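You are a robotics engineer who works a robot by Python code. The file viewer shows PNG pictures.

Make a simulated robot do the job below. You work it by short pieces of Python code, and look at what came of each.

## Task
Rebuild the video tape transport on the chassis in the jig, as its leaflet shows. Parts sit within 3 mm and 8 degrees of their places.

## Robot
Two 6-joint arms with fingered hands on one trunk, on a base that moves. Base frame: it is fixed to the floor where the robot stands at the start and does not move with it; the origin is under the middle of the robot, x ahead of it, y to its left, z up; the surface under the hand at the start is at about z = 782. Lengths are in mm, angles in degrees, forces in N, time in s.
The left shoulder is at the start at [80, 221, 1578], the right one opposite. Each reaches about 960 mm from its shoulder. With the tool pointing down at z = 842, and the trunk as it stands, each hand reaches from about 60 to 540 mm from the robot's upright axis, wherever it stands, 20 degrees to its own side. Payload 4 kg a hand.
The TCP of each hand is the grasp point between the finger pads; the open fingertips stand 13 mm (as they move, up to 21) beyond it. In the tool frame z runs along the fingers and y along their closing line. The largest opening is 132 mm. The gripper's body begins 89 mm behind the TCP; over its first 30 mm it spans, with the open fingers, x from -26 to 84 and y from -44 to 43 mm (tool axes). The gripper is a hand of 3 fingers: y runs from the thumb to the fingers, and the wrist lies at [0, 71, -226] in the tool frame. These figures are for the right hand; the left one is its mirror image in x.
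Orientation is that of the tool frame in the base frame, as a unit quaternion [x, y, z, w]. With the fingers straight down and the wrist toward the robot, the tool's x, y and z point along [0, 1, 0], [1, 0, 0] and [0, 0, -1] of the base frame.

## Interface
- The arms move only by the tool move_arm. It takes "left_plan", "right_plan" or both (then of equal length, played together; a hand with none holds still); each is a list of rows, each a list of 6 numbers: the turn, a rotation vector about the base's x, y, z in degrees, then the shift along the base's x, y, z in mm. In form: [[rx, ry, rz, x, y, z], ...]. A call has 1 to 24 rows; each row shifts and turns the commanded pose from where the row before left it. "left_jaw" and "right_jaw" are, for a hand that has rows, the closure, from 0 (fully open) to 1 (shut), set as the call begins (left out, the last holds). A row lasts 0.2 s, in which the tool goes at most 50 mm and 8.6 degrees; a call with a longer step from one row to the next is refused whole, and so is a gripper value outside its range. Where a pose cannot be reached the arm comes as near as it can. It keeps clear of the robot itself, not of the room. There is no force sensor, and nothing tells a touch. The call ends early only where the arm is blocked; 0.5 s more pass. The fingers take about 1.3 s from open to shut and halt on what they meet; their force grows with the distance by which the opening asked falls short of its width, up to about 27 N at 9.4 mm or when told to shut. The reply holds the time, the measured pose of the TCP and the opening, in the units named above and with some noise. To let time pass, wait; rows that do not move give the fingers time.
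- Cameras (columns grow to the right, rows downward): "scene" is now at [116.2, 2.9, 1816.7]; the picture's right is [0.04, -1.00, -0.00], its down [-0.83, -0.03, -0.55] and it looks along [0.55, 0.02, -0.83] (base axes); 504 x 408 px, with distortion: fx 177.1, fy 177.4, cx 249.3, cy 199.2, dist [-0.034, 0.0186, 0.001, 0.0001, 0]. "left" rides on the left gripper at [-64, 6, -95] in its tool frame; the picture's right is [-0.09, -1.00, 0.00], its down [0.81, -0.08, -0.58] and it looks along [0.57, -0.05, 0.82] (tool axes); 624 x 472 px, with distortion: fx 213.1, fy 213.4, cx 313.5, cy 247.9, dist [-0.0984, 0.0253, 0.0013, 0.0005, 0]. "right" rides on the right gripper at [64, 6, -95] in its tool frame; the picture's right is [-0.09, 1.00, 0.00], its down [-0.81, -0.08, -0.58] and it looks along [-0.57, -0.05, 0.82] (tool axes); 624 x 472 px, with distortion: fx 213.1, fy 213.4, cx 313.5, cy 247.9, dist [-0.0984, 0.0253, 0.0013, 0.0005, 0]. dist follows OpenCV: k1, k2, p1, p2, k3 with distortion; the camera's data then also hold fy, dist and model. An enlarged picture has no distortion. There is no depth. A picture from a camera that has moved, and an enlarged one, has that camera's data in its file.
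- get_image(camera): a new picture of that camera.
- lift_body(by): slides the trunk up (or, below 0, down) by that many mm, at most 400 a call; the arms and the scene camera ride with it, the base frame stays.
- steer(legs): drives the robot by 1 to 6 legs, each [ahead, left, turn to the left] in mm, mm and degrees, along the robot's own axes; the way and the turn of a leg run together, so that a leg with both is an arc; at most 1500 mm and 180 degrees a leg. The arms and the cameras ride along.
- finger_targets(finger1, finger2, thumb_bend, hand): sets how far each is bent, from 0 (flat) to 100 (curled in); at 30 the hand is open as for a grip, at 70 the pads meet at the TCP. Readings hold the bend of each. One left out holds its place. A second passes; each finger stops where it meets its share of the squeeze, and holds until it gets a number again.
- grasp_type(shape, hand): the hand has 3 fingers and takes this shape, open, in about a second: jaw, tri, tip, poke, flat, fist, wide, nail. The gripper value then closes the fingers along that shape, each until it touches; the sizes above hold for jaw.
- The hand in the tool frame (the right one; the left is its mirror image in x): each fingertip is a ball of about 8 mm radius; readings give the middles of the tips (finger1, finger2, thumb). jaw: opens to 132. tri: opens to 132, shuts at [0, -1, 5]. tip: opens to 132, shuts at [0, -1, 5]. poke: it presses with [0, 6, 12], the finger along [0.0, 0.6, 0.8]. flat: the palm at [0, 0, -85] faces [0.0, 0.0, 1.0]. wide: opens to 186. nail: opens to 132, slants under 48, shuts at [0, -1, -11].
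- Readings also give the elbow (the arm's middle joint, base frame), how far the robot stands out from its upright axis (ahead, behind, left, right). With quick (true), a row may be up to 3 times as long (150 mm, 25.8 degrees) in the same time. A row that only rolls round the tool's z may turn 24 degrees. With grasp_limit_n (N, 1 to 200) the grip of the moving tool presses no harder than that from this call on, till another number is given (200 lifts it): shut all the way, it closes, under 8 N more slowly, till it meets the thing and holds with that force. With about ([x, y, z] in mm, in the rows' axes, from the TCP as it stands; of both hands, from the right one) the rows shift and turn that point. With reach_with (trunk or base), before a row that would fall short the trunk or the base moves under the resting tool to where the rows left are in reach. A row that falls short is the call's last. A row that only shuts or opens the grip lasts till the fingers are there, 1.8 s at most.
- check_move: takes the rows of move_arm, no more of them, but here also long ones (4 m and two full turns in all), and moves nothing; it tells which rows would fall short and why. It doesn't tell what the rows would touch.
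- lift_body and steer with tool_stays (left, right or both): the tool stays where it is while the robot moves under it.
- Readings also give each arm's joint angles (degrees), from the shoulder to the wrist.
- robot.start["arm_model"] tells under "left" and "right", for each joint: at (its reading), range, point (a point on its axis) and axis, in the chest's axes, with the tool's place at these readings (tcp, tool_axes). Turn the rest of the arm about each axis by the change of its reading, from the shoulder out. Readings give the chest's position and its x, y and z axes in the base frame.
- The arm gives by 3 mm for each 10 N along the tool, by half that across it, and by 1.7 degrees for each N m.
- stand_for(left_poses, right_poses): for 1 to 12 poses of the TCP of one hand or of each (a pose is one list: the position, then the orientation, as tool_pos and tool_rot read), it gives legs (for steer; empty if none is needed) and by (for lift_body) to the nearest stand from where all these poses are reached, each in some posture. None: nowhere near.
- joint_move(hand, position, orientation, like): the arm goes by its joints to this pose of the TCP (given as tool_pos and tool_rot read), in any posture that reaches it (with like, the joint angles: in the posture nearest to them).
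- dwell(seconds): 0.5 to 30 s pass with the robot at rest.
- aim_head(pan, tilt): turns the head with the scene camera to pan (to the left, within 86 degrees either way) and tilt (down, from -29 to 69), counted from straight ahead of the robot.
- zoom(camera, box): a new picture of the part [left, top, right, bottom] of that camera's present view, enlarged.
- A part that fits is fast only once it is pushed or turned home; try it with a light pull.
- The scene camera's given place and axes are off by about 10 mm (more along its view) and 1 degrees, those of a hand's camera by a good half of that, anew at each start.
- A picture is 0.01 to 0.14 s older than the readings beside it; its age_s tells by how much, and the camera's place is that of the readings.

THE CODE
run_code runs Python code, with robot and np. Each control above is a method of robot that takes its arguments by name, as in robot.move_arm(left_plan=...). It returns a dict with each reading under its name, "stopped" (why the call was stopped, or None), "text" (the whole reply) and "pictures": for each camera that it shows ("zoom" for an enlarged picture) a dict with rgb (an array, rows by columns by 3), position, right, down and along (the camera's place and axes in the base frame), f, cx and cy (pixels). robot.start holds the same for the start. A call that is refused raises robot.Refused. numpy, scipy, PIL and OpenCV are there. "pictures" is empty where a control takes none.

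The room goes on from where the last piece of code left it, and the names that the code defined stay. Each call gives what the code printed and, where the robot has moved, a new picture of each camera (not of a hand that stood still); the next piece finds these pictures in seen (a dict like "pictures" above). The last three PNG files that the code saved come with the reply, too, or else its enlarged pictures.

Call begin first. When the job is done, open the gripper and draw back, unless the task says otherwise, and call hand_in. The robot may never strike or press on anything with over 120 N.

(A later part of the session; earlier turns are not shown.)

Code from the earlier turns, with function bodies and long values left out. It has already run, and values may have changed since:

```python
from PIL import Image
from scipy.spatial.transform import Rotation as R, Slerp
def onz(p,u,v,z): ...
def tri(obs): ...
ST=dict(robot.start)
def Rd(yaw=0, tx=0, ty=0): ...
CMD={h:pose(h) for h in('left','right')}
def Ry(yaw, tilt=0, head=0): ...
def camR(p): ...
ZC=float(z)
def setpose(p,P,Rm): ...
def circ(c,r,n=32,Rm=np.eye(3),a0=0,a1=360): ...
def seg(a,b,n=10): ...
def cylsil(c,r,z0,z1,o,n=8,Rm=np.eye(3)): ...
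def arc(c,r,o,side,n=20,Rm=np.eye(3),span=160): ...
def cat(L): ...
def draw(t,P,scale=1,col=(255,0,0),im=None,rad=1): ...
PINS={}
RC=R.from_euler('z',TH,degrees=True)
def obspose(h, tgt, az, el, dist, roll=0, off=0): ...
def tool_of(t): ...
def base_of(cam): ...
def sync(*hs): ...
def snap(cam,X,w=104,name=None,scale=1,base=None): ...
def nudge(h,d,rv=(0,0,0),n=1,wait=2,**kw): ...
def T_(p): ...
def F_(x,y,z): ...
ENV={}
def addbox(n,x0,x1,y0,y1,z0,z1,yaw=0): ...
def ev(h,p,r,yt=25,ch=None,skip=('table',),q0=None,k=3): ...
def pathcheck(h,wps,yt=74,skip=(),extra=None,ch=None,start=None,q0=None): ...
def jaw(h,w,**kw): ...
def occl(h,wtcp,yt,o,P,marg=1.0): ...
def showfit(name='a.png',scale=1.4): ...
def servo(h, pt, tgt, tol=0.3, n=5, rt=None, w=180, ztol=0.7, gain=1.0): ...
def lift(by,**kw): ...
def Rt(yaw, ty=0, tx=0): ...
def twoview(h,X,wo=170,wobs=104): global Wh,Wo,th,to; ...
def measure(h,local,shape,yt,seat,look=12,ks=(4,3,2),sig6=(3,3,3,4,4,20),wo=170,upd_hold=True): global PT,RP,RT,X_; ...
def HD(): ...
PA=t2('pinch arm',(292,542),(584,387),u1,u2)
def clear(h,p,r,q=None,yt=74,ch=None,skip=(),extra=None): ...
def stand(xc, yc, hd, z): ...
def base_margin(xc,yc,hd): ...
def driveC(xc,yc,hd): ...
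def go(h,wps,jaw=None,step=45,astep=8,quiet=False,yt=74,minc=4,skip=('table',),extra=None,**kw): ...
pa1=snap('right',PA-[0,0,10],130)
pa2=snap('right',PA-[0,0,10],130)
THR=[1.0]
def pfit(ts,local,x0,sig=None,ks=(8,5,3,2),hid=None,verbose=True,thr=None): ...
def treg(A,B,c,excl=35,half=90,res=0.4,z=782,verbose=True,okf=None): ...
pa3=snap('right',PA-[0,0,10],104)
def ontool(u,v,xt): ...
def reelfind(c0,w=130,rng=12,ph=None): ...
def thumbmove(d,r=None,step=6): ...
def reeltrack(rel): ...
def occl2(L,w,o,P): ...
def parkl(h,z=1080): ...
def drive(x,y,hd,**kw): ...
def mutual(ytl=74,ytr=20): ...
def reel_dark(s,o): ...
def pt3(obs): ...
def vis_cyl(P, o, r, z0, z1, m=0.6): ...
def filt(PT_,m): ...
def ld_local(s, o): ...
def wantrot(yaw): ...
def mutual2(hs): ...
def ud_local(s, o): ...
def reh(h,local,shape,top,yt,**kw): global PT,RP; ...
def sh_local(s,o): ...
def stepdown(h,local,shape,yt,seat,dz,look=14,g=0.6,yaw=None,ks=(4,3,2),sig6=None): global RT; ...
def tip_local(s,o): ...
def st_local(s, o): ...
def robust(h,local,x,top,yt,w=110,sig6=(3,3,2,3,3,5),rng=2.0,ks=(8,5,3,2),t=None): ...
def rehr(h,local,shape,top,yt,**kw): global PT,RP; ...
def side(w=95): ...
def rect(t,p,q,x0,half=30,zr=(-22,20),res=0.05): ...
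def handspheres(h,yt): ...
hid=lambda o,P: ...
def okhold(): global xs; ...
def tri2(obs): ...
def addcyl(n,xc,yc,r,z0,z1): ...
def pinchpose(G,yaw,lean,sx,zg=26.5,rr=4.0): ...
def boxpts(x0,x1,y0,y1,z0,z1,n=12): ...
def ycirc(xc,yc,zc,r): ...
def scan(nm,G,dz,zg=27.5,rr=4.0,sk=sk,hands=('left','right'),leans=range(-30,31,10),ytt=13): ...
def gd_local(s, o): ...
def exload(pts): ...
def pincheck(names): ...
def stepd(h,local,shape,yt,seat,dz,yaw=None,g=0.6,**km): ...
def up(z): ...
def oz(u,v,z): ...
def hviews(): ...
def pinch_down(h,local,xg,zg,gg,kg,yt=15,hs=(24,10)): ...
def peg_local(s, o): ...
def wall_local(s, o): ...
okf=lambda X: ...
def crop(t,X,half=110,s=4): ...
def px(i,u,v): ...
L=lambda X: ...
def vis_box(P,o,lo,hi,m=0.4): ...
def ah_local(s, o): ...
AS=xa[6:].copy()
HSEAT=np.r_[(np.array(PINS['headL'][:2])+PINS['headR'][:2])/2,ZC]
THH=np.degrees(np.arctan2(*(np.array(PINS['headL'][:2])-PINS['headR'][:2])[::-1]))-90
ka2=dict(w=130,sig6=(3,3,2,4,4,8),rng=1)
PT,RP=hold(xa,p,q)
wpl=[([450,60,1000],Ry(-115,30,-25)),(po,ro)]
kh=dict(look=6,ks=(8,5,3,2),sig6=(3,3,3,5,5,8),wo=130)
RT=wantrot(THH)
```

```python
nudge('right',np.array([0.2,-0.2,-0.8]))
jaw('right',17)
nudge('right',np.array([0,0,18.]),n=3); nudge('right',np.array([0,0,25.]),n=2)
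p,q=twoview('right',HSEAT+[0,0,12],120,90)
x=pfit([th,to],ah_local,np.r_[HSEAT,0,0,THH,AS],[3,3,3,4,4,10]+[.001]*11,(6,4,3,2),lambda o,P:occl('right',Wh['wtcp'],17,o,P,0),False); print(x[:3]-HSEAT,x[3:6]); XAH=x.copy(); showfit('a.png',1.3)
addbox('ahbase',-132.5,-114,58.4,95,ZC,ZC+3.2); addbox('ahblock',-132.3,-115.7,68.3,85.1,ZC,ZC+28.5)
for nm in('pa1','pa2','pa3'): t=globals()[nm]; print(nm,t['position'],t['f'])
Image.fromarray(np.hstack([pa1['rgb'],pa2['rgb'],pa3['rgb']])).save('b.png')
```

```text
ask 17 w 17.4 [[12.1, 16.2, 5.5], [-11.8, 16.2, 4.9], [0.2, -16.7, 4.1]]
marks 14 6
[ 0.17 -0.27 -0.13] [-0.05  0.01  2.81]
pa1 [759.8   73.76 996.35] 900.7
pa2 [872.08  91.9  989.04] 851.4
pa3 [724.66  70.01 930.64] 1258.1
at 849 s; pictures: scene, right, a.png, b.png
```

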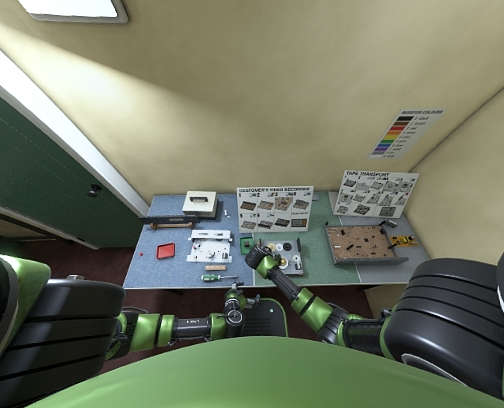

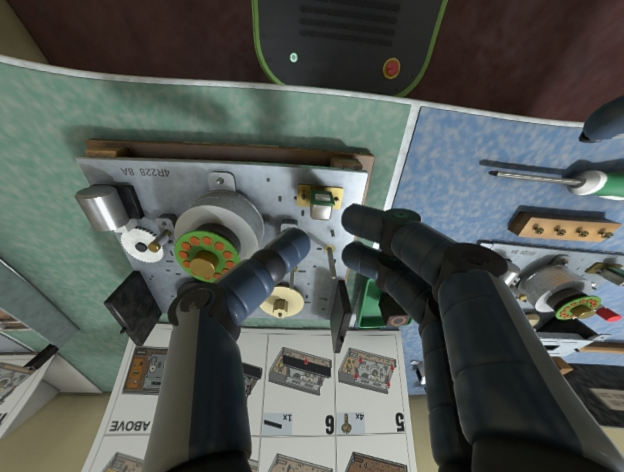

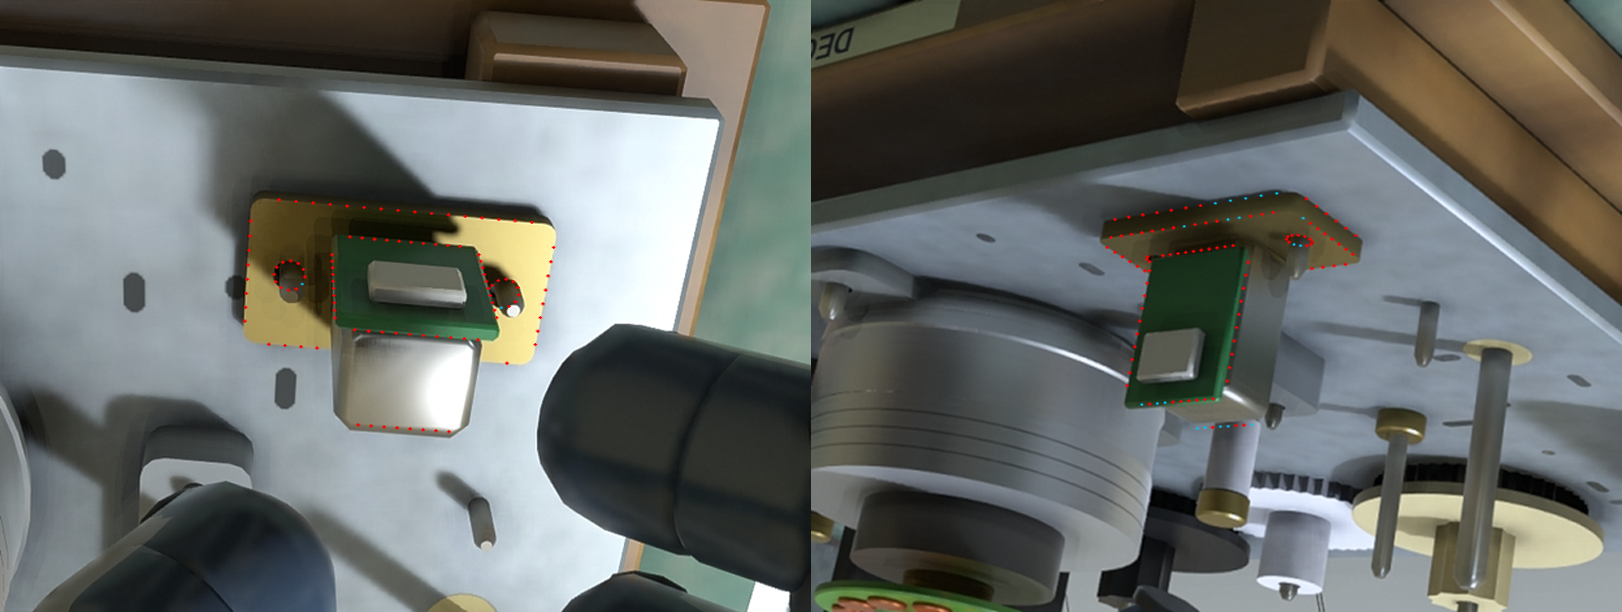

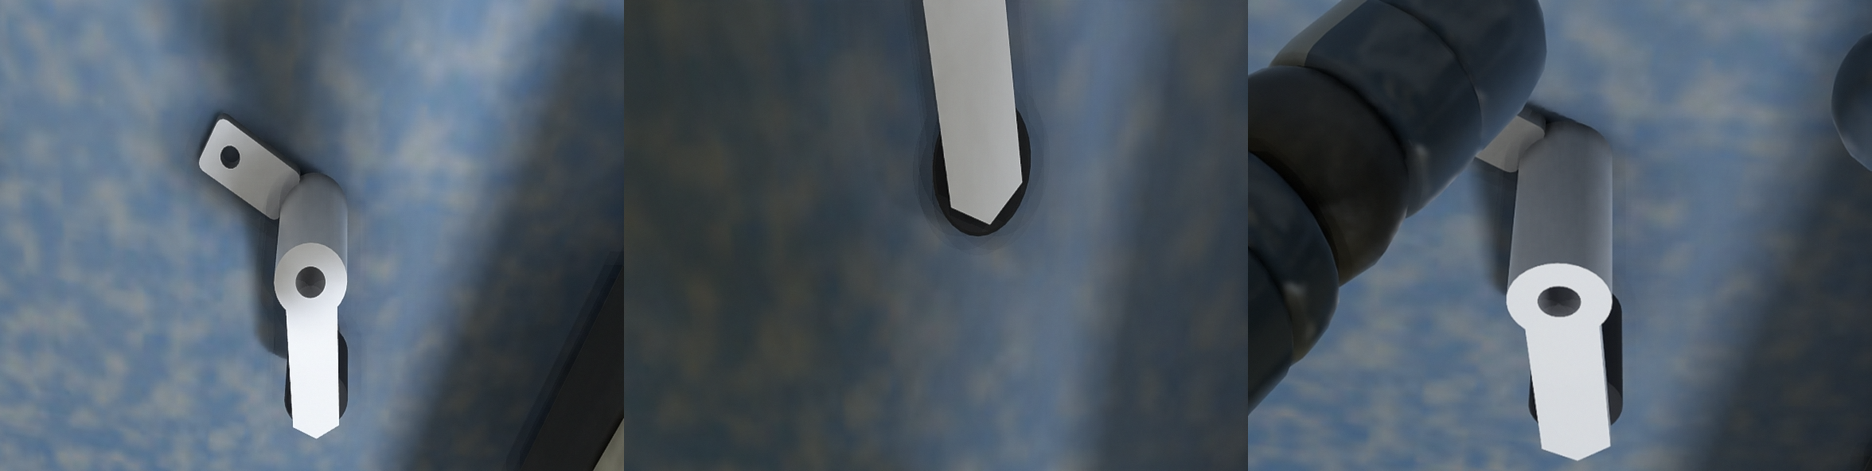

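```python
sync()
go('left',[wpl[0],parkl('left')],yt=50)
go('right',[(CMD['right'][0]+[0,0,45],Rd(112)),([540,-330,1040],Rd(120)),parkl('right')],yt=17)
ENV.pop('pegL'); addbox('pegL',4.2,8.4,107.2,111.3,860,866); addbox('wL',-32,40.3,105.2,113.2,ZC,860)
ENV.pop('pegR'); addbox('pegR',4.2,8.4,-111.3,-107.2,860,866); addbox('wR',-32,40.3,-113.2,-105.2,ZC,860)
ASEAT=np.r_[PINS['armP'][:2],ZC]; THA=np.degrees(np.arctan2(*(np.array(PINS['armP'][:2])-PINS['armF'][:2])[::-1])); print(THA)
gv=np.array([0,3.0,4.5])
for yaw in(-160,-169,-178):
    for dz in(0,5):
        r=Rd(yaw); print('place',yaw,dz,ev('left',ASEAT+[0,0,25+dz]-r.apply(gv),r,14,stand(-450,-30,0,1578),skip=('table','armP','pinarmF')))
PA0=np.array([PA[0],PA[1],782.])
for st in[(-320,40,0,1480),(-300,80,0,1500),(-280,60,0,1578)]:
  for yaw in(-105,-114,-122):
    r=Rd(yaw); print('pick',st,yaw,ev('left',PA0+[0,0,25]-r.apply(gv),r,15,stand(*st),skip=('table','pinch')))
```

```text
left at [ 505.73  204.77 1076.9 ] err [ 3.65 -0.13 -3.1 ] [-0.01 -0.19  0.02] w 80.0 q [4, -27, 0, 135, -36, -81, -114] t 851.5
   clearance (63.5, 'driver', 'finger')
right at [ 548.   -394.41 1081.62] err [-0.12 -1.08  1.62] [-0.36  0.14 -0.34] w 18.0 q [3, -28, 0, 136, -36, -82, -113] t 854.1
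   clearance (41.2, 'stat3', 'finger')
3.9516975111705066
place -160 0 ([-27, -14, 0, 87, -36, -48, -118], [(-3.7, 'wL', 'finger'), (6.4, 'gLroll', 'finger'), (11.3, 'gL', 'finger')])
place -160 5 ([-27, -14, 0, 88, -36, -49, -119], [(0.2, 'wL', 'finger'), (7.6, 'gLroll', 'finger'), (13.9, 'ahblock', 'finger')])
place -169 0 ([-25, -15, 0, 88, -31, -42, -131], [(0.4, 'wL', 'finger'), (9.9, 'gLroll', 'finger'), (12.4, 'gL', 'finger')])
place -169 5 ([-25, -15, 0, 89, -30, -43, -131], [(2.7, 'wL', 'finger'), (10.8, 'gLroll', 'finger'), (15.0, 'ahblock', 'finger')])
place -178 0 ([-23, -16, 0, 89, -22, -37, -146], [(5.8, 'wL', 'finger'), (11.5, 'ahblock', 'finger'), (13.5, 'gLroll', 'finger')])
place -178 5 ([-23, -16, 0, 90, -22, -38, -146], [(6.8, 'wL', 'finger'), (13.2, 'ahblock', 'finger'), (13.6, 'gLroll', 'finger')])
pick (-320, 40, 0, 1480) -105 ([-1, 12, 0, 70, -40, -72, -99], [(-7.7, 's1board', 'wrist'), (-3.0, 'box', 'finger'), (52.7, 'handle', 'palm')])
pick (-320, 40, 0, 1480) -114 ([0, 10, 0, 72, -38, -67, -107], [(0.4, 'box', 'finger'), (1.6, 's1board', 'wrist'), (53.5, 'handle', 'palm')])
pick (-320, 40, 0, 1480) -122 ([1, 9, 0, 74, -36, -62, -115], [(4.5, 'box', 'finger'), (9.8, 's1board', 'wrist'), (52.4, 'handle', 'palm')])
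pick (-300, 80, 0, 1500) -105 ([-6, 10, 0, 69, -41, -74, -93], [(-6.6, 's1board', 'wrist'), (-3.0, 'box', 'finger'), (52.7, 'handle', 'palm')])
pick (-300, 80, 0, 1500) -114 ([-6, 8, 0, 72, -40, -68, -101], [(0.4, 'box', 'finger'), (2.7, 's1board', 'wrist'), (53.5, 'handle', 'palm')])
pick (-300, 80, 0, 1500) -122 ([-5, 7, 0, 74, -38, -63, -108], [(4.5, 'box', 'finger'), (11.0, 's1board', 'wrist'), (52.4, 'handle', 'palm')])
pick (-280, 60, 0, 1578) -105 ([-3, 12, 0, 52, -45, -61, -84], [(-4.9, 's1board', 'wrist'), (-3.0, 'box', 'finger'), (52.7, 'handle', 'palm')])
pick (-280, 60, 0, 1578) -114 ([-3, 10, 0, 54, -45, -55, -91], [(0.4, 'box', 'finger'), (4.4, 's1board', 'wrist'), (53.5, 'handle', 'palm')])
pick (-280, 60, 0, 1578) -122 ([-2, 9, 0, 56, -44, -50, -99], [(4.5, 'box', 'finger'), (12.5, 's1board', 'wrist'), (52.4, 'handle', 'palm')])
at 854 s; pictures: scene, right, left
```

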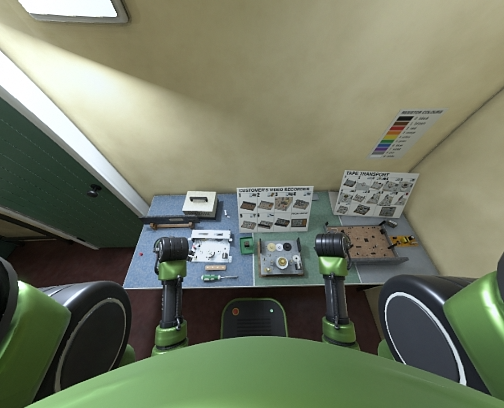

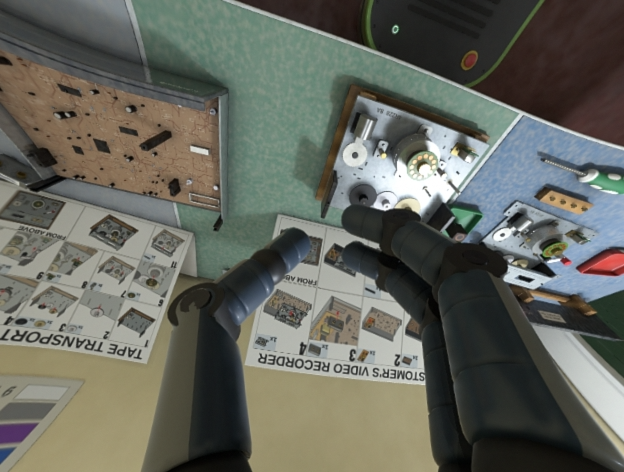

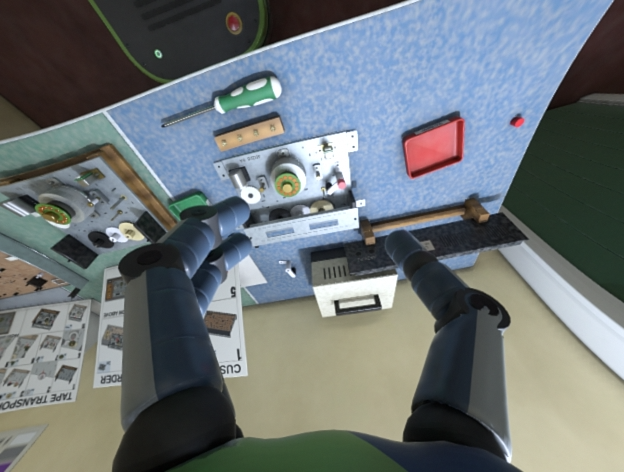

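```python
driveC(-290,90,0)
PAc=PA0+[8,0,15]
poses=[(F_(205,325,945),Rd(-110)),(F_(235,345,960),Rt(-150,8,0)),(F_(225,320,880),Rd(-140))]
for p,r in poses: print(ev('left',p,r,50,skip=('table',)))
wl=[([660,150,1040],Rt(-110,5,0)),poses[0]]
print(pathcheck('left',wl+poses[1:2],50,('table',)))
```

```text
base [347.1, -176.1, 3.8] t 856.4 L [ 665.74  150.84 1078.05] R [ 704.71 -449.4  1081.6 ]
([-7, 2, 0, 89, -39, -80, -104], [(25.0, 's1board', 'finger'), (36.3, 'box', 'finger'), (58.6, 'handle', 'finger')])
([5, -1, 0, 95, -9, -54, -153], [(47.1, 'handle', 'finger'), (52.0, 'box', 'finger'), (69.1, 's1board', 'finger')])
([-5, 2, 0, 77, -32, -52, -125], [(16.0, 'box', 'finger'), (31.4, 's1board', 'finger'), (47.8, 'handle', 'finger')])
[((147.3, 'panel', 'finger'), 15), ((25.0, 's1board', 'finger'), 21), ((30.9, 's1board', 'finger'), 19)]
at 856 s; pictures: scene, right, left
```

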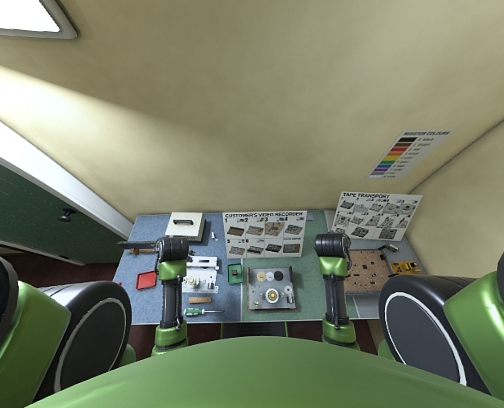

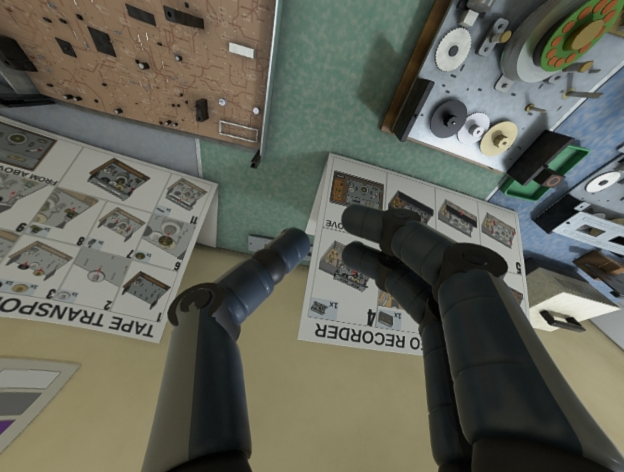

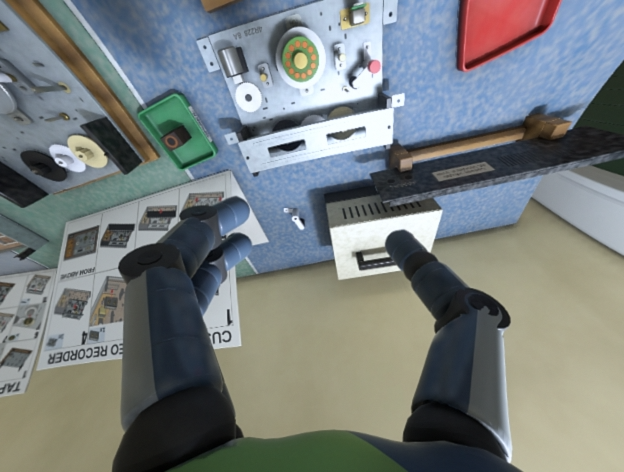

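```python
PV=[]
def pviews(): return snap('left',PAc,260),snap('left',PAc,110)
refplate=snap('left',F_(85,395,835),220)
jaw('left',50)
go('left',wl,yt=35); PV.append(pviews())
go('left',[(F_(232,330,880),Rd(-152))],yt=35); PV.append(pviews())
go('left',[(F_(238,322,850),Rt(-152,10,0))],yt=35); PV.append(pviews())
Image.fromarray(np.hstack([v[1]['rgb'] for v in PV])).save('a.png'); Image.fromarray(np.hstack([v[0]['rgb'] for v in PV])).save('b.png')
```

```text
ask 50 w 50.5 [[-11.5, 33.0, 5.4], [12.6, 33.8, 5.4], [-0.3, -34.5, 3.2]]
left at [821.84  93.87 943.3 ] err [ 0.01 -1.06 -1.7 ] [ 0.11 -0.02  0.04] w 50.8 q [-7, 1, 0, 90, -39, -80, -103] t 859.9
   clearance (33.4, 's1board', 'finger')
left at [849.22 100.36 878.76] err [ 0.8  -1.4  -1.24] [ 0.39 -0.2   0.16] w 50.8 q [-2, 1, 0, 79, -24, -45, -143] t 862.2
   clearance (18.9, 'box', 'finger')
left at [854.63  94.01 850.33] err [-0.33 -0.19  0.33] [0.1  0.15 0.09] w 50.8 q [3, 1, 0, 73, -11, -34, -148] t 863.1
   clearance (15.5, 'box', 'finger')
at 863 s; pictures: scene, left, a.png, b.png
```

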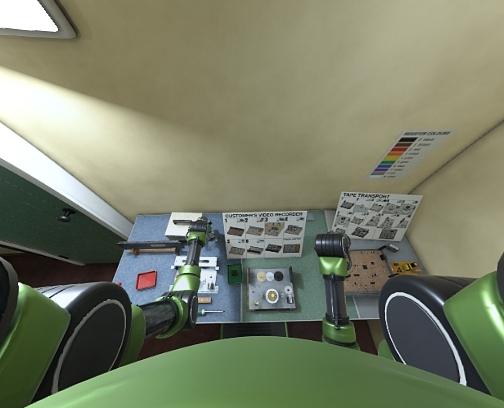

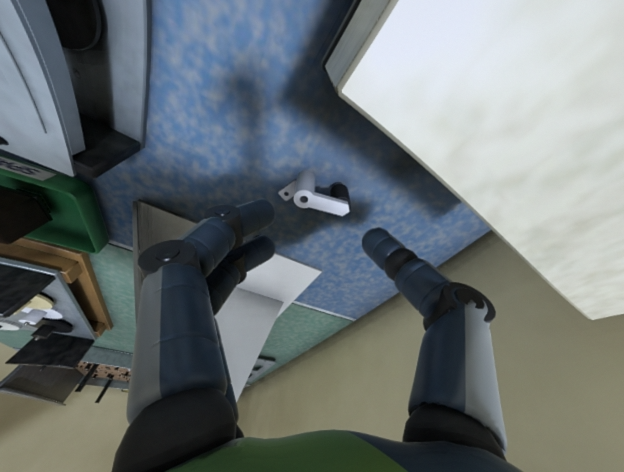

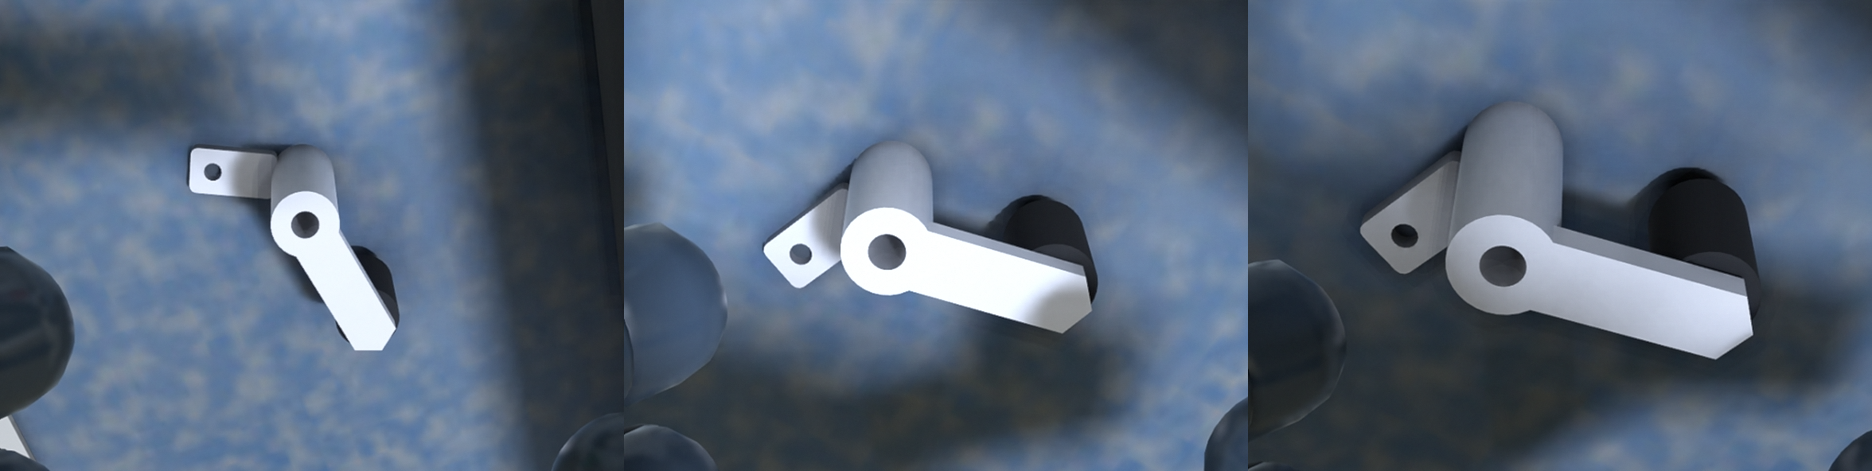

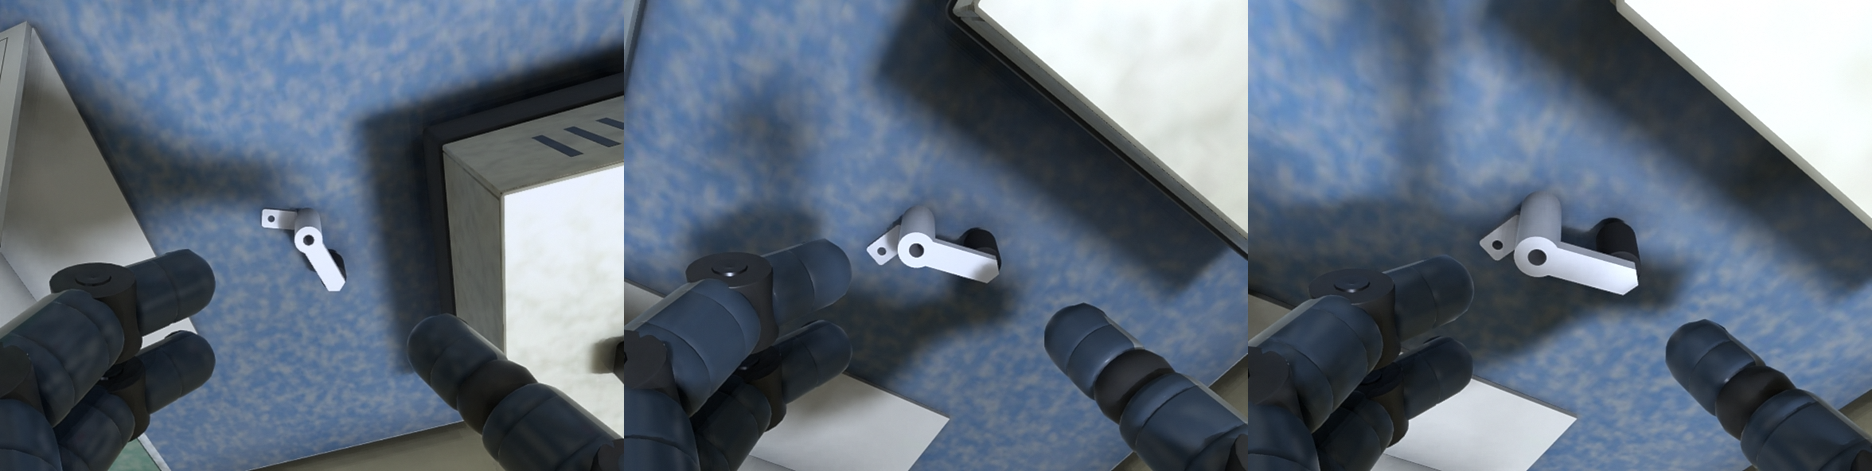

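```python
okf=lambda X:(lambda c:(c[0]>135 and c[0]<330 and c[1]>245 and c[1]<372 and np.hypot(c[0]-238,c[1]-312)>38))(T_(X))
pv=[];pw=[]
for i in range(3):
    r_=PV[1][0] if i==1 else treg(PV[1][0],PV[i][0],PAc,excl=-8,half=110,okf=okf)
    pw.append(r_); pv.append(setpose(PV[i][1],r_['position'],camR(r_)@camR(PV[i][0]).T@camR(PV[i][1])))
def T3(*uv): return tri([(pv[i],u-624*i,v) for i,(u,v) in enumerate(uv)])
top=T3((305,224),(887,251),(1503,265)); hole=T3((212.5,172),(801,254),(1405,236)); tip=T3((383,350),(1091,311),(1752,334)); cA=T3((396,328),(1085,276),(1746,295)); cB=T3((355,350),(1062,333),(1717,358))
print(top,hole,tip)
ywa=np.degrees(np.arctan2(*(top[0]-hole[0])[1::-1])); Ra=R.from_euler('z',ywa,degrees=True); c0=np.r_[top[0][:2],782]
for nm,X in(('hole',hole),('tip',tip),('cA',cA),('cB',cB)):
    l=Ra.inv().apply(X[0]-c0); print(nm,l,np.hypot(*l[:2]),np.degrees(np.arctan2(l[1],l[0])),X[1])
print(ywa)
bx=tri([(pw[0],504,197),(pw[2],1617-1248,10)]); print('box corner',T_(bx[0]),bx[1])
print([T_(onz(pw[0],u,v,782)) for u,v in((424,131),(620,75),(437,300))],[T_(onz(pw[2],u-1248,v,bx[0][2])) for u,v in((1617,10),(1870,240))])
```

```text
treg 223 [ 0.58 -1.   -0.52  0.04 -0.09 -0.06] med 0.049
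treg 140 [ 0.38 -1.61 -0.79  0.01  0.07 -0.1 ] med 0.048
(array([845.57,  91.31, 812.11]), [0.04, 0.05, 0.01]) (array([839.01,  72.35, 785.25]), [0.02, 0.04, 0.02]) (array([877.09, 101.09, 813.16]), [0.11, 0.2, 0.19])
hole [-20.06   0.     3.25] 20.058455719776635 180.0 [0.02, 0.04, 0.02]
tip [ 19.55 -26.58  31.16] 32.99585862167655 -53.66507896270633 [0.11, 0.2, 0.19]
cA [ 21.79 -21.45  30.43] 30.582253581741497 -44.548966789388444 [0.08, 0.1, 0.13]
cB [ 13.64 -27.63  30.19] 30.808432099246847 -63.728598350395394 [0.04, 0.15, 0.11]
70.91263622862691
box corner [202.33 388.73 896.74] [0.02, 0.02]
[array([203.61, 389.56, 782.  ]), array([208.55, 482.55, 782.  ]), array([302.13, 381.29, 782.  ])] [array([202.35, 388.72, 896.74]), array([233.13, 386.21, 896.74])]
at 863 s; pictures: none, as the robot has not moved
```

```python
addbox('box',0,1,0,1,0,1); Rb_=RC*R.from_euler('z',-4.7,degrees=True); ENV['box']=(F_(202.3,388.7,839.5)+Rb_.apply([72,93,0]),Rb_.as_matrix(),np.array([74,94.5,57.5]))
def pa_local(s,o):
    # s = top, tube r, hole r, arm angle, arm half width, tab top, tab half width, tab end, roller dist, roller r, roller top, roller bottom, arm bottom
    def E_(s):
        a=np.radians(s[3]); u=np.array([np.cos(a),np.sin(a),0]); n=np.array([-u[1],u[0],0]); Z=np.array([0,0,1.]); c=u*s[8]
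        Tp=[circ([0,0,s[0]],s[1],24,np.eye(3),s[3]+58,s[3]+302),circ([0,0,s[0]],s[2],16)]+[seg(u*7+k*n*s[4]+Z*s[0],u*29+k*n*s[4]+Z*s[0],14) for k in(1,-1)]
        Tb=[circ([-20.15,0,s[5]],1.85,12),seg([-s[7],-3,s[5]],[-s[7],3,s[5]],5)]+[seg([-23,k*s[6],s[5]],[-9,k*s[6],s[5]],9) for k in(1,-1)]
        Ro=[]; Tu=[]; rho=np.hypot(o[0],o[1]); n0=np.array([0.81,0.586,0])
        if rho>0.25*o[2]:
            Tu=cylsil([0,0,0],s[1],5,24,o,9); Ro=cylsil(c,s[9],s[11]+2,s[10]-2,o,6)
        if abs(o@n0)>0.35*o[2]+6: k=np.sign(o@n0); Tp.append(seg(u*8+k*n*s[4]+Z*s[12],u*28+k*n*s[4]+Z*s[12],10))
        Ro+=[circ(c+Z*s[10],s[9],24)]
        if rho>0.35*o[2]: Ro+=[arc(c+Z*s[11],s[9],o,'near',8,span=110)]
        return cat(Tp),cat(Tb),(cat(Tu) if Tu else None),cat(Ro)
    A=E_(s); B=E_(PA_NOM); Rn=R.from_euler('z',54.1,degrees=True)
    def vis(P,tube=True,roller=True):
        v=vis_box(Rn.apply(P),Rn.apply(o),[4,-5.05,26.5],[32,5.05,30.1],0.3)
        if tube: v&=vis_cyl(P,o,6.55,0,30.1,0.5)
        if roller: v&=vis_cyl(P-RC_NOM,o-RC_NOM,6.5,6,22,0.4)
        return v
    out=[A[0],filt(A[1],vis(B[1][0])),filt(A[3],vis(B[3][0],roller=False))]
    if A[2] is not None: out.append(filt(A[2],vis(B[2][0],tube=False)))
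    return cat(out)
PA_NOM=np.array([30.1,6.55,2.85,-54.1,5.05,3,5.05,25.3,28.3,6.5,22,6,26.5]); RC_NOM=np.array([28.3*np.cos(np.radians(-54.1)),28.3*np.sin(np.radians(-54.1)),0])
THR[0]=1.5
xq=pfit(pv,pa_local,np.r_[c0,0,0,ywa,PA_NOM],[2,2,.001,.001,.001,3,1,1,1,2,1,1,1,1,3,1,5,5,2],(14,10,6,4,3,2)); showfit('a.png',1.25)
```

```text
pose [845.56  91.26 782.     0.    -0.    70.73  30.33   7.07   2.87 -54.09   5.07   3.11   5.08  25.19  27.51   7.    24.75   5.99  26.25] sd [0.03 0.03 0.   0.   0.   0.21] n [132, 137, 148] med px 0.17 inl 1.00
at 863 s; pictures: a.png
```

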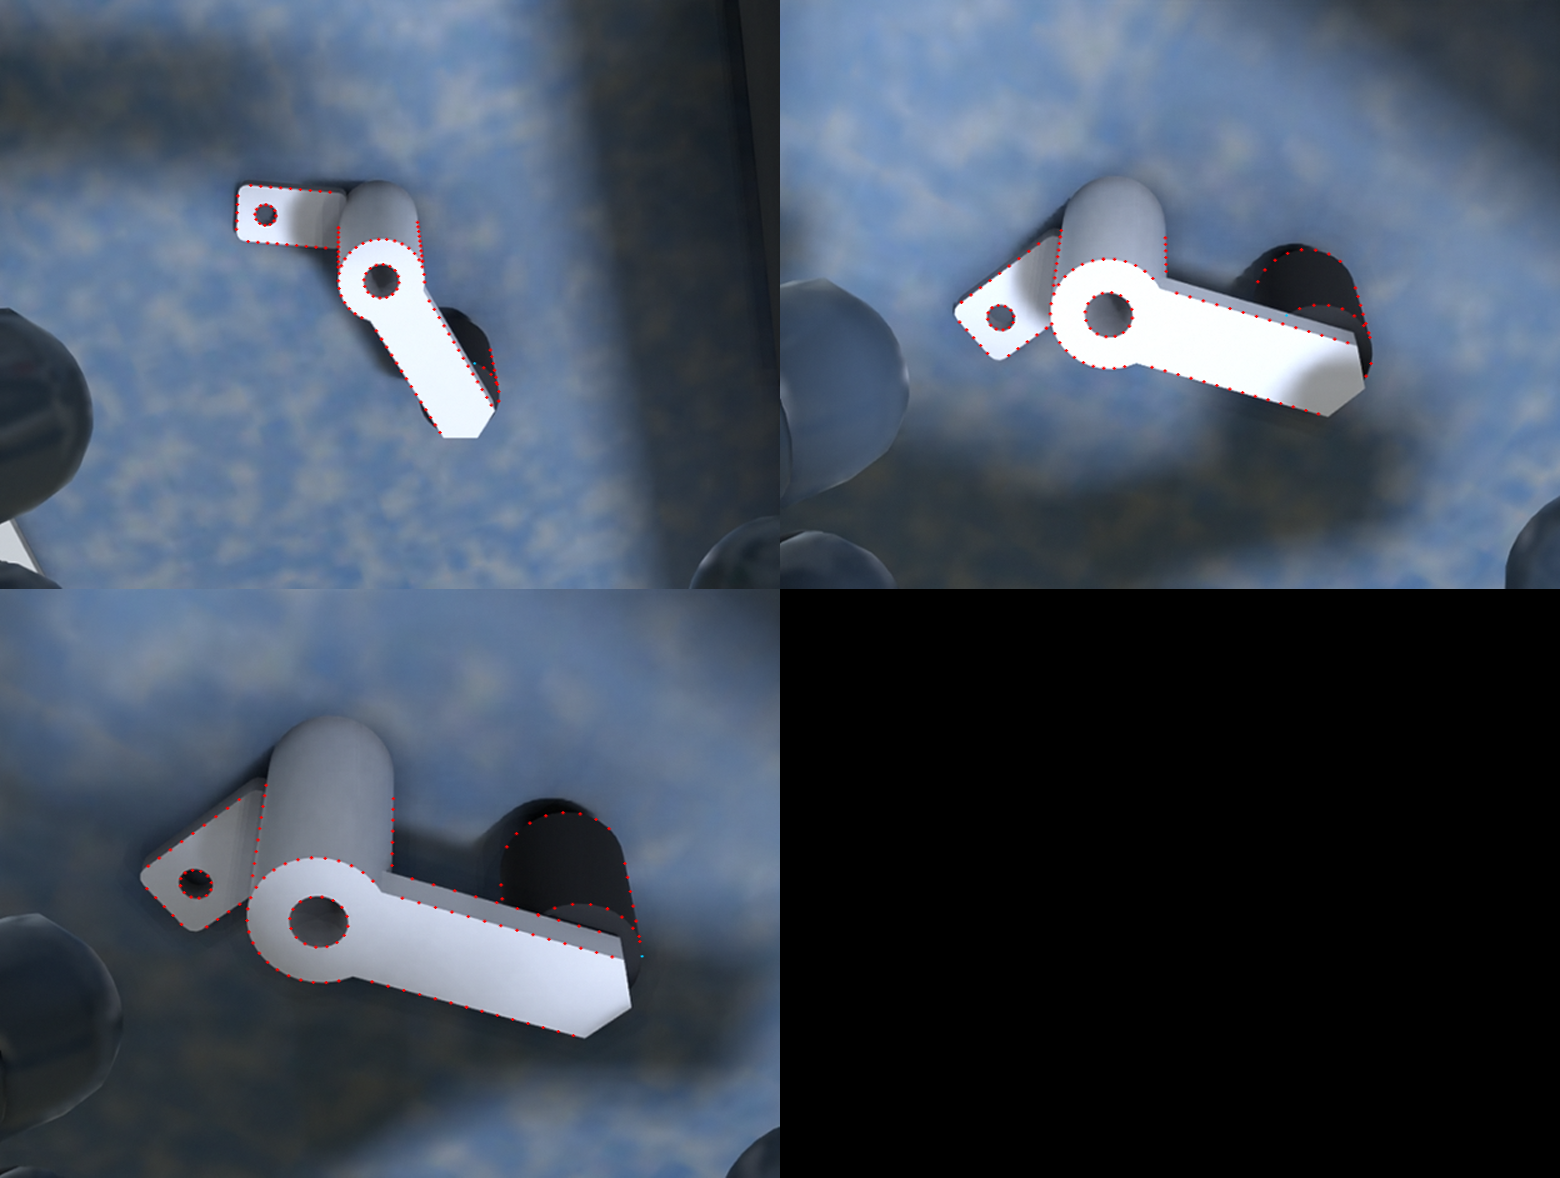

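```python
QS=xq[6:].copy(); PA_NOM=QS.copy(); RC_NOM=np.array([27.5*np.cos(np.radians(-54.1)),27.5*np.sin(np.radians(-54.1)),0]); XQ=xq.copy()
gv=np.array([0,2.7,4.5]); ZQ=23.5
a_pick=xq[5]-54.1; a_pl=THA-54.1
for h,off in(('left',-117),('left',-122),('left',-127),('right',112),('right',117),('right',122),('left',117),('right',-120)):
    out=[]
    for dz in(0,4):
        r=Rd(a_pl+off); out.append(clear(h,ASEAT+[0,0,ZQ+dz]-r.apply(gv),r,None,14,None,('table','armP','pinarmF'))[:2])
    r=Rd(a_pick+off); print(h,off,'place yaw %.0f'%(a_pl+off),out,'\n      pick yaw %.0f'%(a_pick+off),clear(h,xq[:3]+[0,0,ZQ]-r.apply(gv),r,None,15,None,('table','pinch'))[:3])
```

```text
left -117 place yaw -167 [[(-1.4, 'wL', 'finger'), (9.0, 'gLroll', 'finger')], [(1.1, 'wL', 'finger'), (9.4, 'gLroll', 'finger')]] 
      pick yaw -100 [(-0.8, 'box', 'finger'), (14.8, 's1board', 'flange'), (53.2, 'handle', 'palm')]
left -122 place yaw -172 [[(1.6, 'wL', 'finger'), (11.2, 'gLroll', 'finger')], [(3.6, 'wL', 'finger'), (11.5, 'gLroll', 'finger')]] 
      pick yaw -105 [(0.2, 'box', 'finger'), (16.0, 's1board', 'flange'), (53.7, 'handle', 'palm')]
left -127 place yaw -177 [[(4.8, 'wL', 'finger'), (11.1, 'ahblock', 'finger')], [(6.4, 'wL', 'finger'), (12.1, 'ahblock', 'finger')]] 
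      pick yaw -110 [(1.6, 'box', 'finger'), (17.5, 's1board', 'flange'), (54.3, 'handle', 'palm')]
right 112 place yaw 62 [[(0.7, 'gLroll', 'finger'), (3.2, 'wL', 'finger')], [(3.2, 'gLroll', 'finger'), (3.5, 'wL', 'finger')]] 
      pick yaw 129 [(16.9, 'box', 'finger'), (21.9, 's1board', 'camera'), (59.7, 's1base', 'finger')]
right 117 place yaw 67 [[(-0.2, 'gLroll', 'finger'), (4.9, 'wL', 'finger')], [(2.2, 'gLroll', 'finger'), (5.2, 'wL', 'finger')]] 
      pick yaw 134 [(16.6, 's1board', 'camera'), (18.4, 'box', 'finger'), (61.1, 's1base', 'finger')]
right 122 place yaw 72 [[(-0.9, 'gLroll', 'finger'), (6.8, 'wL', 'finger')], [(1.6, 'gLroll', 'finger'), (7.0, 'wL', 'finger')]] 
      pick yaw 139 [(11.7, 's1board', 'camera'), (20.1, 'box', 'finger'), (62.7, 's1base', 'finger')]
left 117 place yaw 67 [[(-0.2, 'gLroll', 'finger'), (4.9, 'wL', 'finger')], [(2.2, 'gLroll', 'finger'), (5.2, 'wL', 'finger')]] 
      pick yaw 134 [(-1.0, 'box', 'camera'), (28.3, 'handle', 'camera'), (40.0, 's1board', 'palm')]
right -120 place yaw -170 [[(0.4, 'wL', 'finger'), (10.3, 'gLroll', 'finger')], [(2.6, 'wL', 'finger'), (10.7, 'gLroll', 'finger')]] 
      pick yaw -103 [(-0.3, 'box', 'finger'), (15.5, 's1board', 'flange'), (53.5, 'handle', 'palm')]
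at 863 s; pictures: none, as the robot has not moved
```

```python
go('left',[(F_(225,318,870),Rd(-140))],yt=35)
jaw('left',12)
c=base_of('left'); p,q=tool_of(c)
t=snap('left',p+q.apply([0,0,-25]),330); p,q=tool_of(t)
def outline(t,C,r,n=40):
    o=t['position']; d=C-o; D=np.linalg.norm(d); d/=D; a=np.cross(d,[0.3,0.2,1]); a/=np.linalg.norm(a); b=np.cross(d,a); k=np.sqrt(1-(r/D)**2)
    A=np.linspace(0,2*np.pi,n)[:,None]; return o+d*D*k*k+r*k*(np.cos(A)*a+np.sin(A)*b)
L=handspheres('left',14)[:36]; idx=[12,15,19,24,27,31]
P=np.vstack([outline(t,p+q.apply(L[i,:3]),L[i,3]) for i in idx]); print(L[idx],ST['left_fingertips'])
im=draw(t,P,2.2); Image.fromarray(np.clip(255*(im/255.)**0.7,0,255).astype(np.uint8)).save('a.png'); tf=t
```

```text
left at [842.15  89.97 868.33] err [-0.12  0.66 -1.67] [ 0.03 -0.07  0.  ] w 50.8 q [-5, 2, 0, 76, -33, -50, -124] t 864.1
   clearance (15.9, 'box', 'finger')
ask 12 w 10.7 [[-12.1, 13.9, 6.8], [12.1, 14.9, 5.7], [-0.1, -14.3, 4.6]]
[[ 12.    14.     5.3    8.7 ]
 [ 12.    27.14  -3.86   9.5 ]
 [ 12.    40.43 -37.71  11.  ]
 [ -0.   -15.     4.5    9.2 ]
 [ -0.   -28.14 -11.86  10.5 ]
 [ -0.   -51.57 -39.71  12.  ]] [[-12.1, 13.9, 6.8], [12.1, 14.9, 5.7], [-0.1, -14.3, 4.6]]
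at 866 s; pictures: scene, left, a.png
```

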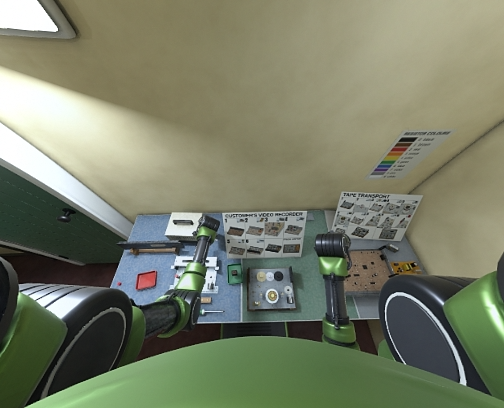

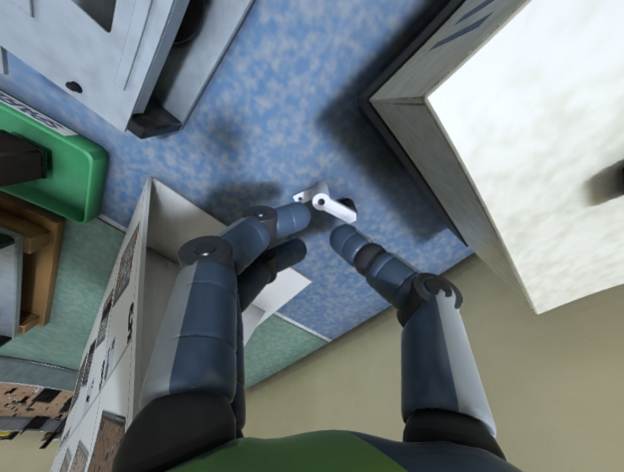

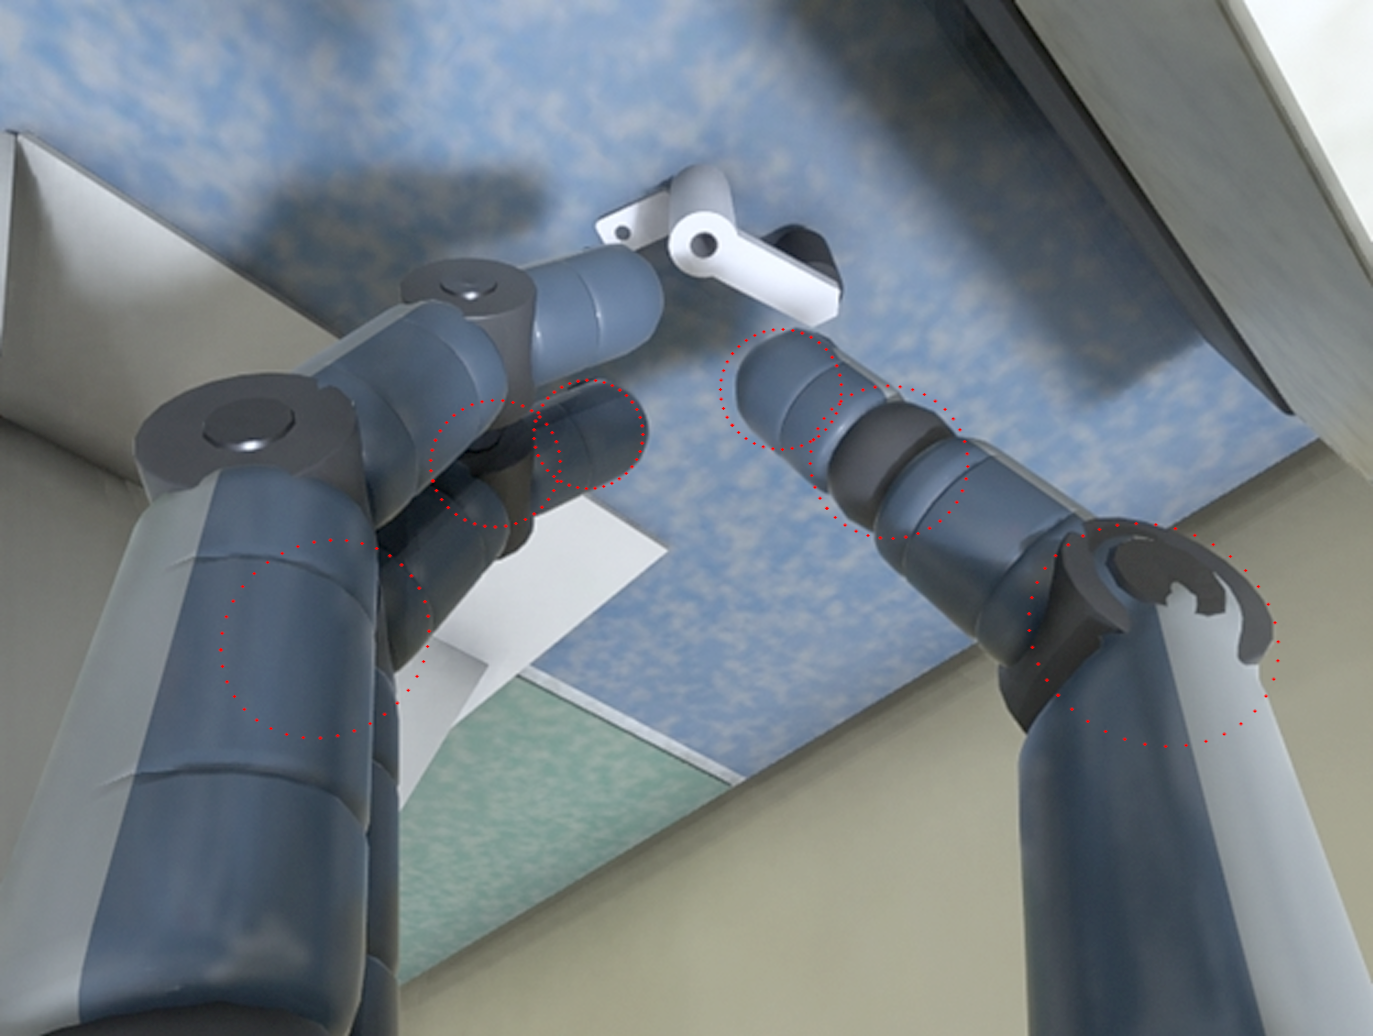

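```python
ZQ=26.0
for off in(112,116):
  r=Rd(a_pl+off)
  for dz in(5,7): print(off,dz,clear('right',ASEAT+[0,0,ZQ+dz]-r.apply(gv),r,None,14,None,('table','armP','pinarmF'))[:3])
r=Rd(a_pl+114)
for st in[(-440,300,0,1578),(-440,400,0,1578),(-440,450,0,1578),(-440,400,-15,1578),(-440,350,15,1578)]:
    ch=stand(*st); print(st,round(base_margin(*st[:3])),[ (ev('right',ASEAT+[0,0,ZQ+dz]-r.apply(gv),r,14,ch,skip=('table','armP','pinarmF'),k=1) or [None])[0] for dz in(5,50,100)])
    for az in(-40,-60,-80,-100):
        po,ro=obspose('left',ASEAT+[0,0,30],az,24,280,-10); print('     ',az,ev('left',po,ro,50,ch,k=1))
r=Rd(a_pick+114)
for st in[(-300,400,0,1578),(-300,400,0,1480),(-250,400,0,1500),(-300,300,0,1450),(-390,442,6,1286),(-250,250,0,1450)]:
    ch=stand(*st); print('pick',st,round(base_margin(*st[:3])),ev('right',xq[:3]+[0,0,ZQ]-r.apply(gv),r,15,ch,skip=('table','pinch')),(ev('right',xq[:3]+[0,0,ZQ+130]-r.apply(gv),r,15,ch,k=1)))
```

```text
112 5 [(4.6, 'wL', 'finger'), (5.2, 'gLroll', 'finger'), (15.0, 'gL', 'finger')]
112 7 [(5.6, 'wL', 'finger'), (6.6, 'gLroll', 'finger'), (16.5, 'gL', 'finger')]
116 5 [(4.5, 'gLroll', 'finger'), (5.9, 'wL', 'finger'), (14.6, 'gL', 'finger')]
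116 7 [(6.0, 'gLroll', 'finger'), (6.7, 'wL', 'finger'), (16.1, 'gL', 'finger')]
(-440, 300, 0, 1578) 223 [[-12, -4, 0, 79, -29, -103, -47], [-12, -6, 0, 89, -30, -110, -51], None]
      -40 ([-76, -12, 0, 92, -44, -80, -38], [(76.3, 'driver', 'finger')])
      -60 ([-58, -18, 0, 97, -39, -54, -67], [(54.6, 'other', 'finger')])
      -80 ([-38, -14, 0, 94, -10, -37, -118], [(53.2, 'other', 'finger')])
      -100 ([-28, -3, 0, 83, 23, -41, -167], [(54.0, 'other', 'finger')])
(-440, 400, 0, 1578) 128 [[5, -5, 0, 80, -36, -94, -61], [5, -7, 0, 90, -36, -100, -66], [5, -9, 0, 100, -38, -107, -71]]
      -40 ([-80, 3, 0, 77, -44, -82, -35], [(76.3, 'driver', 'finger')])
      -60 ([-67, -5, 0, 85, -42, -61, -60], [(54.6, 'other', 'finger')])
      -80 ([-51, -3, 0, 84, -23, -41, -99], [(53.2, 'other', 'finger')])
      -100 ([-40, 6, 0, 73, 11, -36, -148], [(54.0, 'other', 'finger')])
(-440, 450, 0, 1578) 83 [[14, -4, 0, 79, -38, -89, -68], [14, -6, 0, 89, -38, -95, -73], [14, -7, 0, 98, -39, -101, -78]]
      -40 ([-81, 11, 0, 67, -44, -82, -33], [(76.3, 'driver', 'finger')])
      -60 ([-70, 3, 0, 77, -43, -62, -57], [(54.6, 'other', 'finger')])
      -80 ([-56, 3, 0, 76, -27, -42, -92], [(53.2, 'other', 'finger')])
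      -100 ([-45, 12, 0, 65, 6, -34, -140], [(54.0, 'other', 'finger')])
(-440, 400, -15, 1578) 172 [[-13, 4, 0, 70, -35, -94, -59], [-13, 2, 0, 80, -35, -101, -63], [-13, 0, 0, 90, -37, -108, -69]]
      -40 ([-73, -3, 0, 83, -43, -88, -30], [(76.3, 'driver', 'finger')])
      -60 ([-60, -11, 0, 91, -43, -65, -54], [(54.6, 'other', 'finger')])
      -80 ([-41, -12, 0, 92, -27, -43, -92], [(53.2, 'other', 'finger')])
      -100 ([-28, -4, 0, 84, 8, -37, -144], [(54.0, 'other', 'finger')])
(-440, 350, 15, 1578) 154 [[17, -14, 0, 88, -35, -95, -58], [17, -16, 0, 97, -35, -101, -63], [17, -17, 0, 107, -36, -108, -68]]
      -40 ([-85, -1, 0, 81, -44, -76, -43], [(76.3, 'driver', 'finger')])
      -60 ([-70, -5, 0, 85, -38, -53, -71], [(54.6, 'other', 'finger')])
      -80 ([-55, -1, 0, 81, -12, -38, -115], [(53.2, 'other', 'finger')])
      -100 ([-46, 10, 0, 67, 21, -38, -163], [(54.0, 'other', 'finger')])
pick (-300, 400, 0, 1578) 110 ([-26, 22, 0, 36, -47, -60, -76], [(17.5, 'box', 'finger'), (19.9, 's1board', 'camera'), (61.6, 's1base', 'finger')]) ([-26, 11, 0, 76, -40, -81, -97], [(34.1, 's1board', 'palm')])
pick (-300, 400, 0, 1480) 110 ([-26, 12, 0, 69, -40, -77, -93], [(17.5, 'box', 'finger'), (19.9, 's1board', 'camera'), (61.6, 's1base', 'finger')]) ([-26, 11, 0, 93, -39, -94, -108], [(34.1, 's1board', 'palm')])
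pick (-250, 400, 0, 1500) 110 ([-29, 6, 0, 75, -41, -78, -90], [(17.5, 'box', 'finger'), (19.9, 's1board', 'camera'), (61.6, 's1base', 'finger')]) ([-29, 4, 0, 98, -40, -95, -104], [(34.1, 's1board', 'palm')])
pick (-300, 300, 0, 1450) 165 ([-36, 21, 0, 63, -40, -85, -87], [(17.5, 'box', 'finger'), (19.9, 's1board', 'camera'), (61.6, 's1base', 'finger')]) ([-36, 20, 0, 86, -41, -101, -101], [(34.1, 's1board', 'palm')])
pick (-390, 442, 6, 1286) 59 ([-11, 20, 0, 91, -37, -94, -119], [(17.5, 'box', 'finger'), (19.9, 's1board', 'camera'), (33.4, 'other', 'fore')]) ([-11, 28, 0, 102, -40, -109, -131], [(34.1, 's1board', 'palm')])
pick (-250, 250, 0, 1450) 115 ([-44, 19, 0, 65, -40, -90, -81], [(17.5, 'box', 'finger'), (19.9, 's1board', 'camera'), (61.6, 's1base', 'finger')]) ([-44, 19, 0, 87, -42, -107, -95], [(34.1, 's1board', 'palm')])
at 866 s; pictures: none, as the robot has not moved
```

```python
sync('left')
go('left',[(F_(215,330,980),Rd(-125)),([680,140,1050],Rt(-110,5,0)),parkl('left')],yt=14)
driveC(-280,400,0); lift(1530-ST['chest position'][2])
OFF=115.5
rq=Rd(a_pick+OFF); pq=xq[:3]+[0,0,ZQ]-rq.apply(gv)
wr=[(F_(140,300,1020),Ry(122,5,0)),(pq+[0,0,140],rq),(pq+[0,0,42],rq)]
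print(pathcheck('right',wr,19,('table',)))
go('right',wr,yt=19,jaw=1-20/132,step=35)
kq=dict(w=130,sig6=(3,3,2,.001,.001,4))
xq,p,q,pt=robust('right',pa_local,xq,ZQ,18,rng=2.5,**kq); showfit('a.png',1.3)
```

```text
left at [ 665.69  146.51 1081.02] err [-0.68  0.73  1.02] [-0.07  0.02  0.42] w 10.4 q [3, -27, 0, 136, -36, -82, -113] t 868.3
   clearance (29.2, 'box', 'finger')
base [328.3, 129.2, 4.5] t 870.6 L [ 645.78  451.27 1082.52] R [ 693.02 -144.18 1078.92]
chest [331.4, 129.0, 1532.2] L [ 645.83  452.46 1035.68] R [ 692.7  -141.78 1033.38]
[((78.7, 's1board', 'finger'), 10), ((22.9, 's1board', 'finger'), 12), ((16.4, 'box', 'finger'), 28)]
right at [847.77  89.3  853.6 ] err [ 0.4   0.04 -0.9 ] [-0.11 -0.08 -0.22] w 21.3 q [-26, 10, 0, 71, -41, -76, -92] t 875.5
   clearance (16.4, 'box', 'finger')
 x [844.79  92.65 782.1    0.    -0.    70.79] top in tool [-0.04  4.59 45.49] n 137 score 120 w 21.3
at 876 s; pictures: scene, right, left, a.png
```

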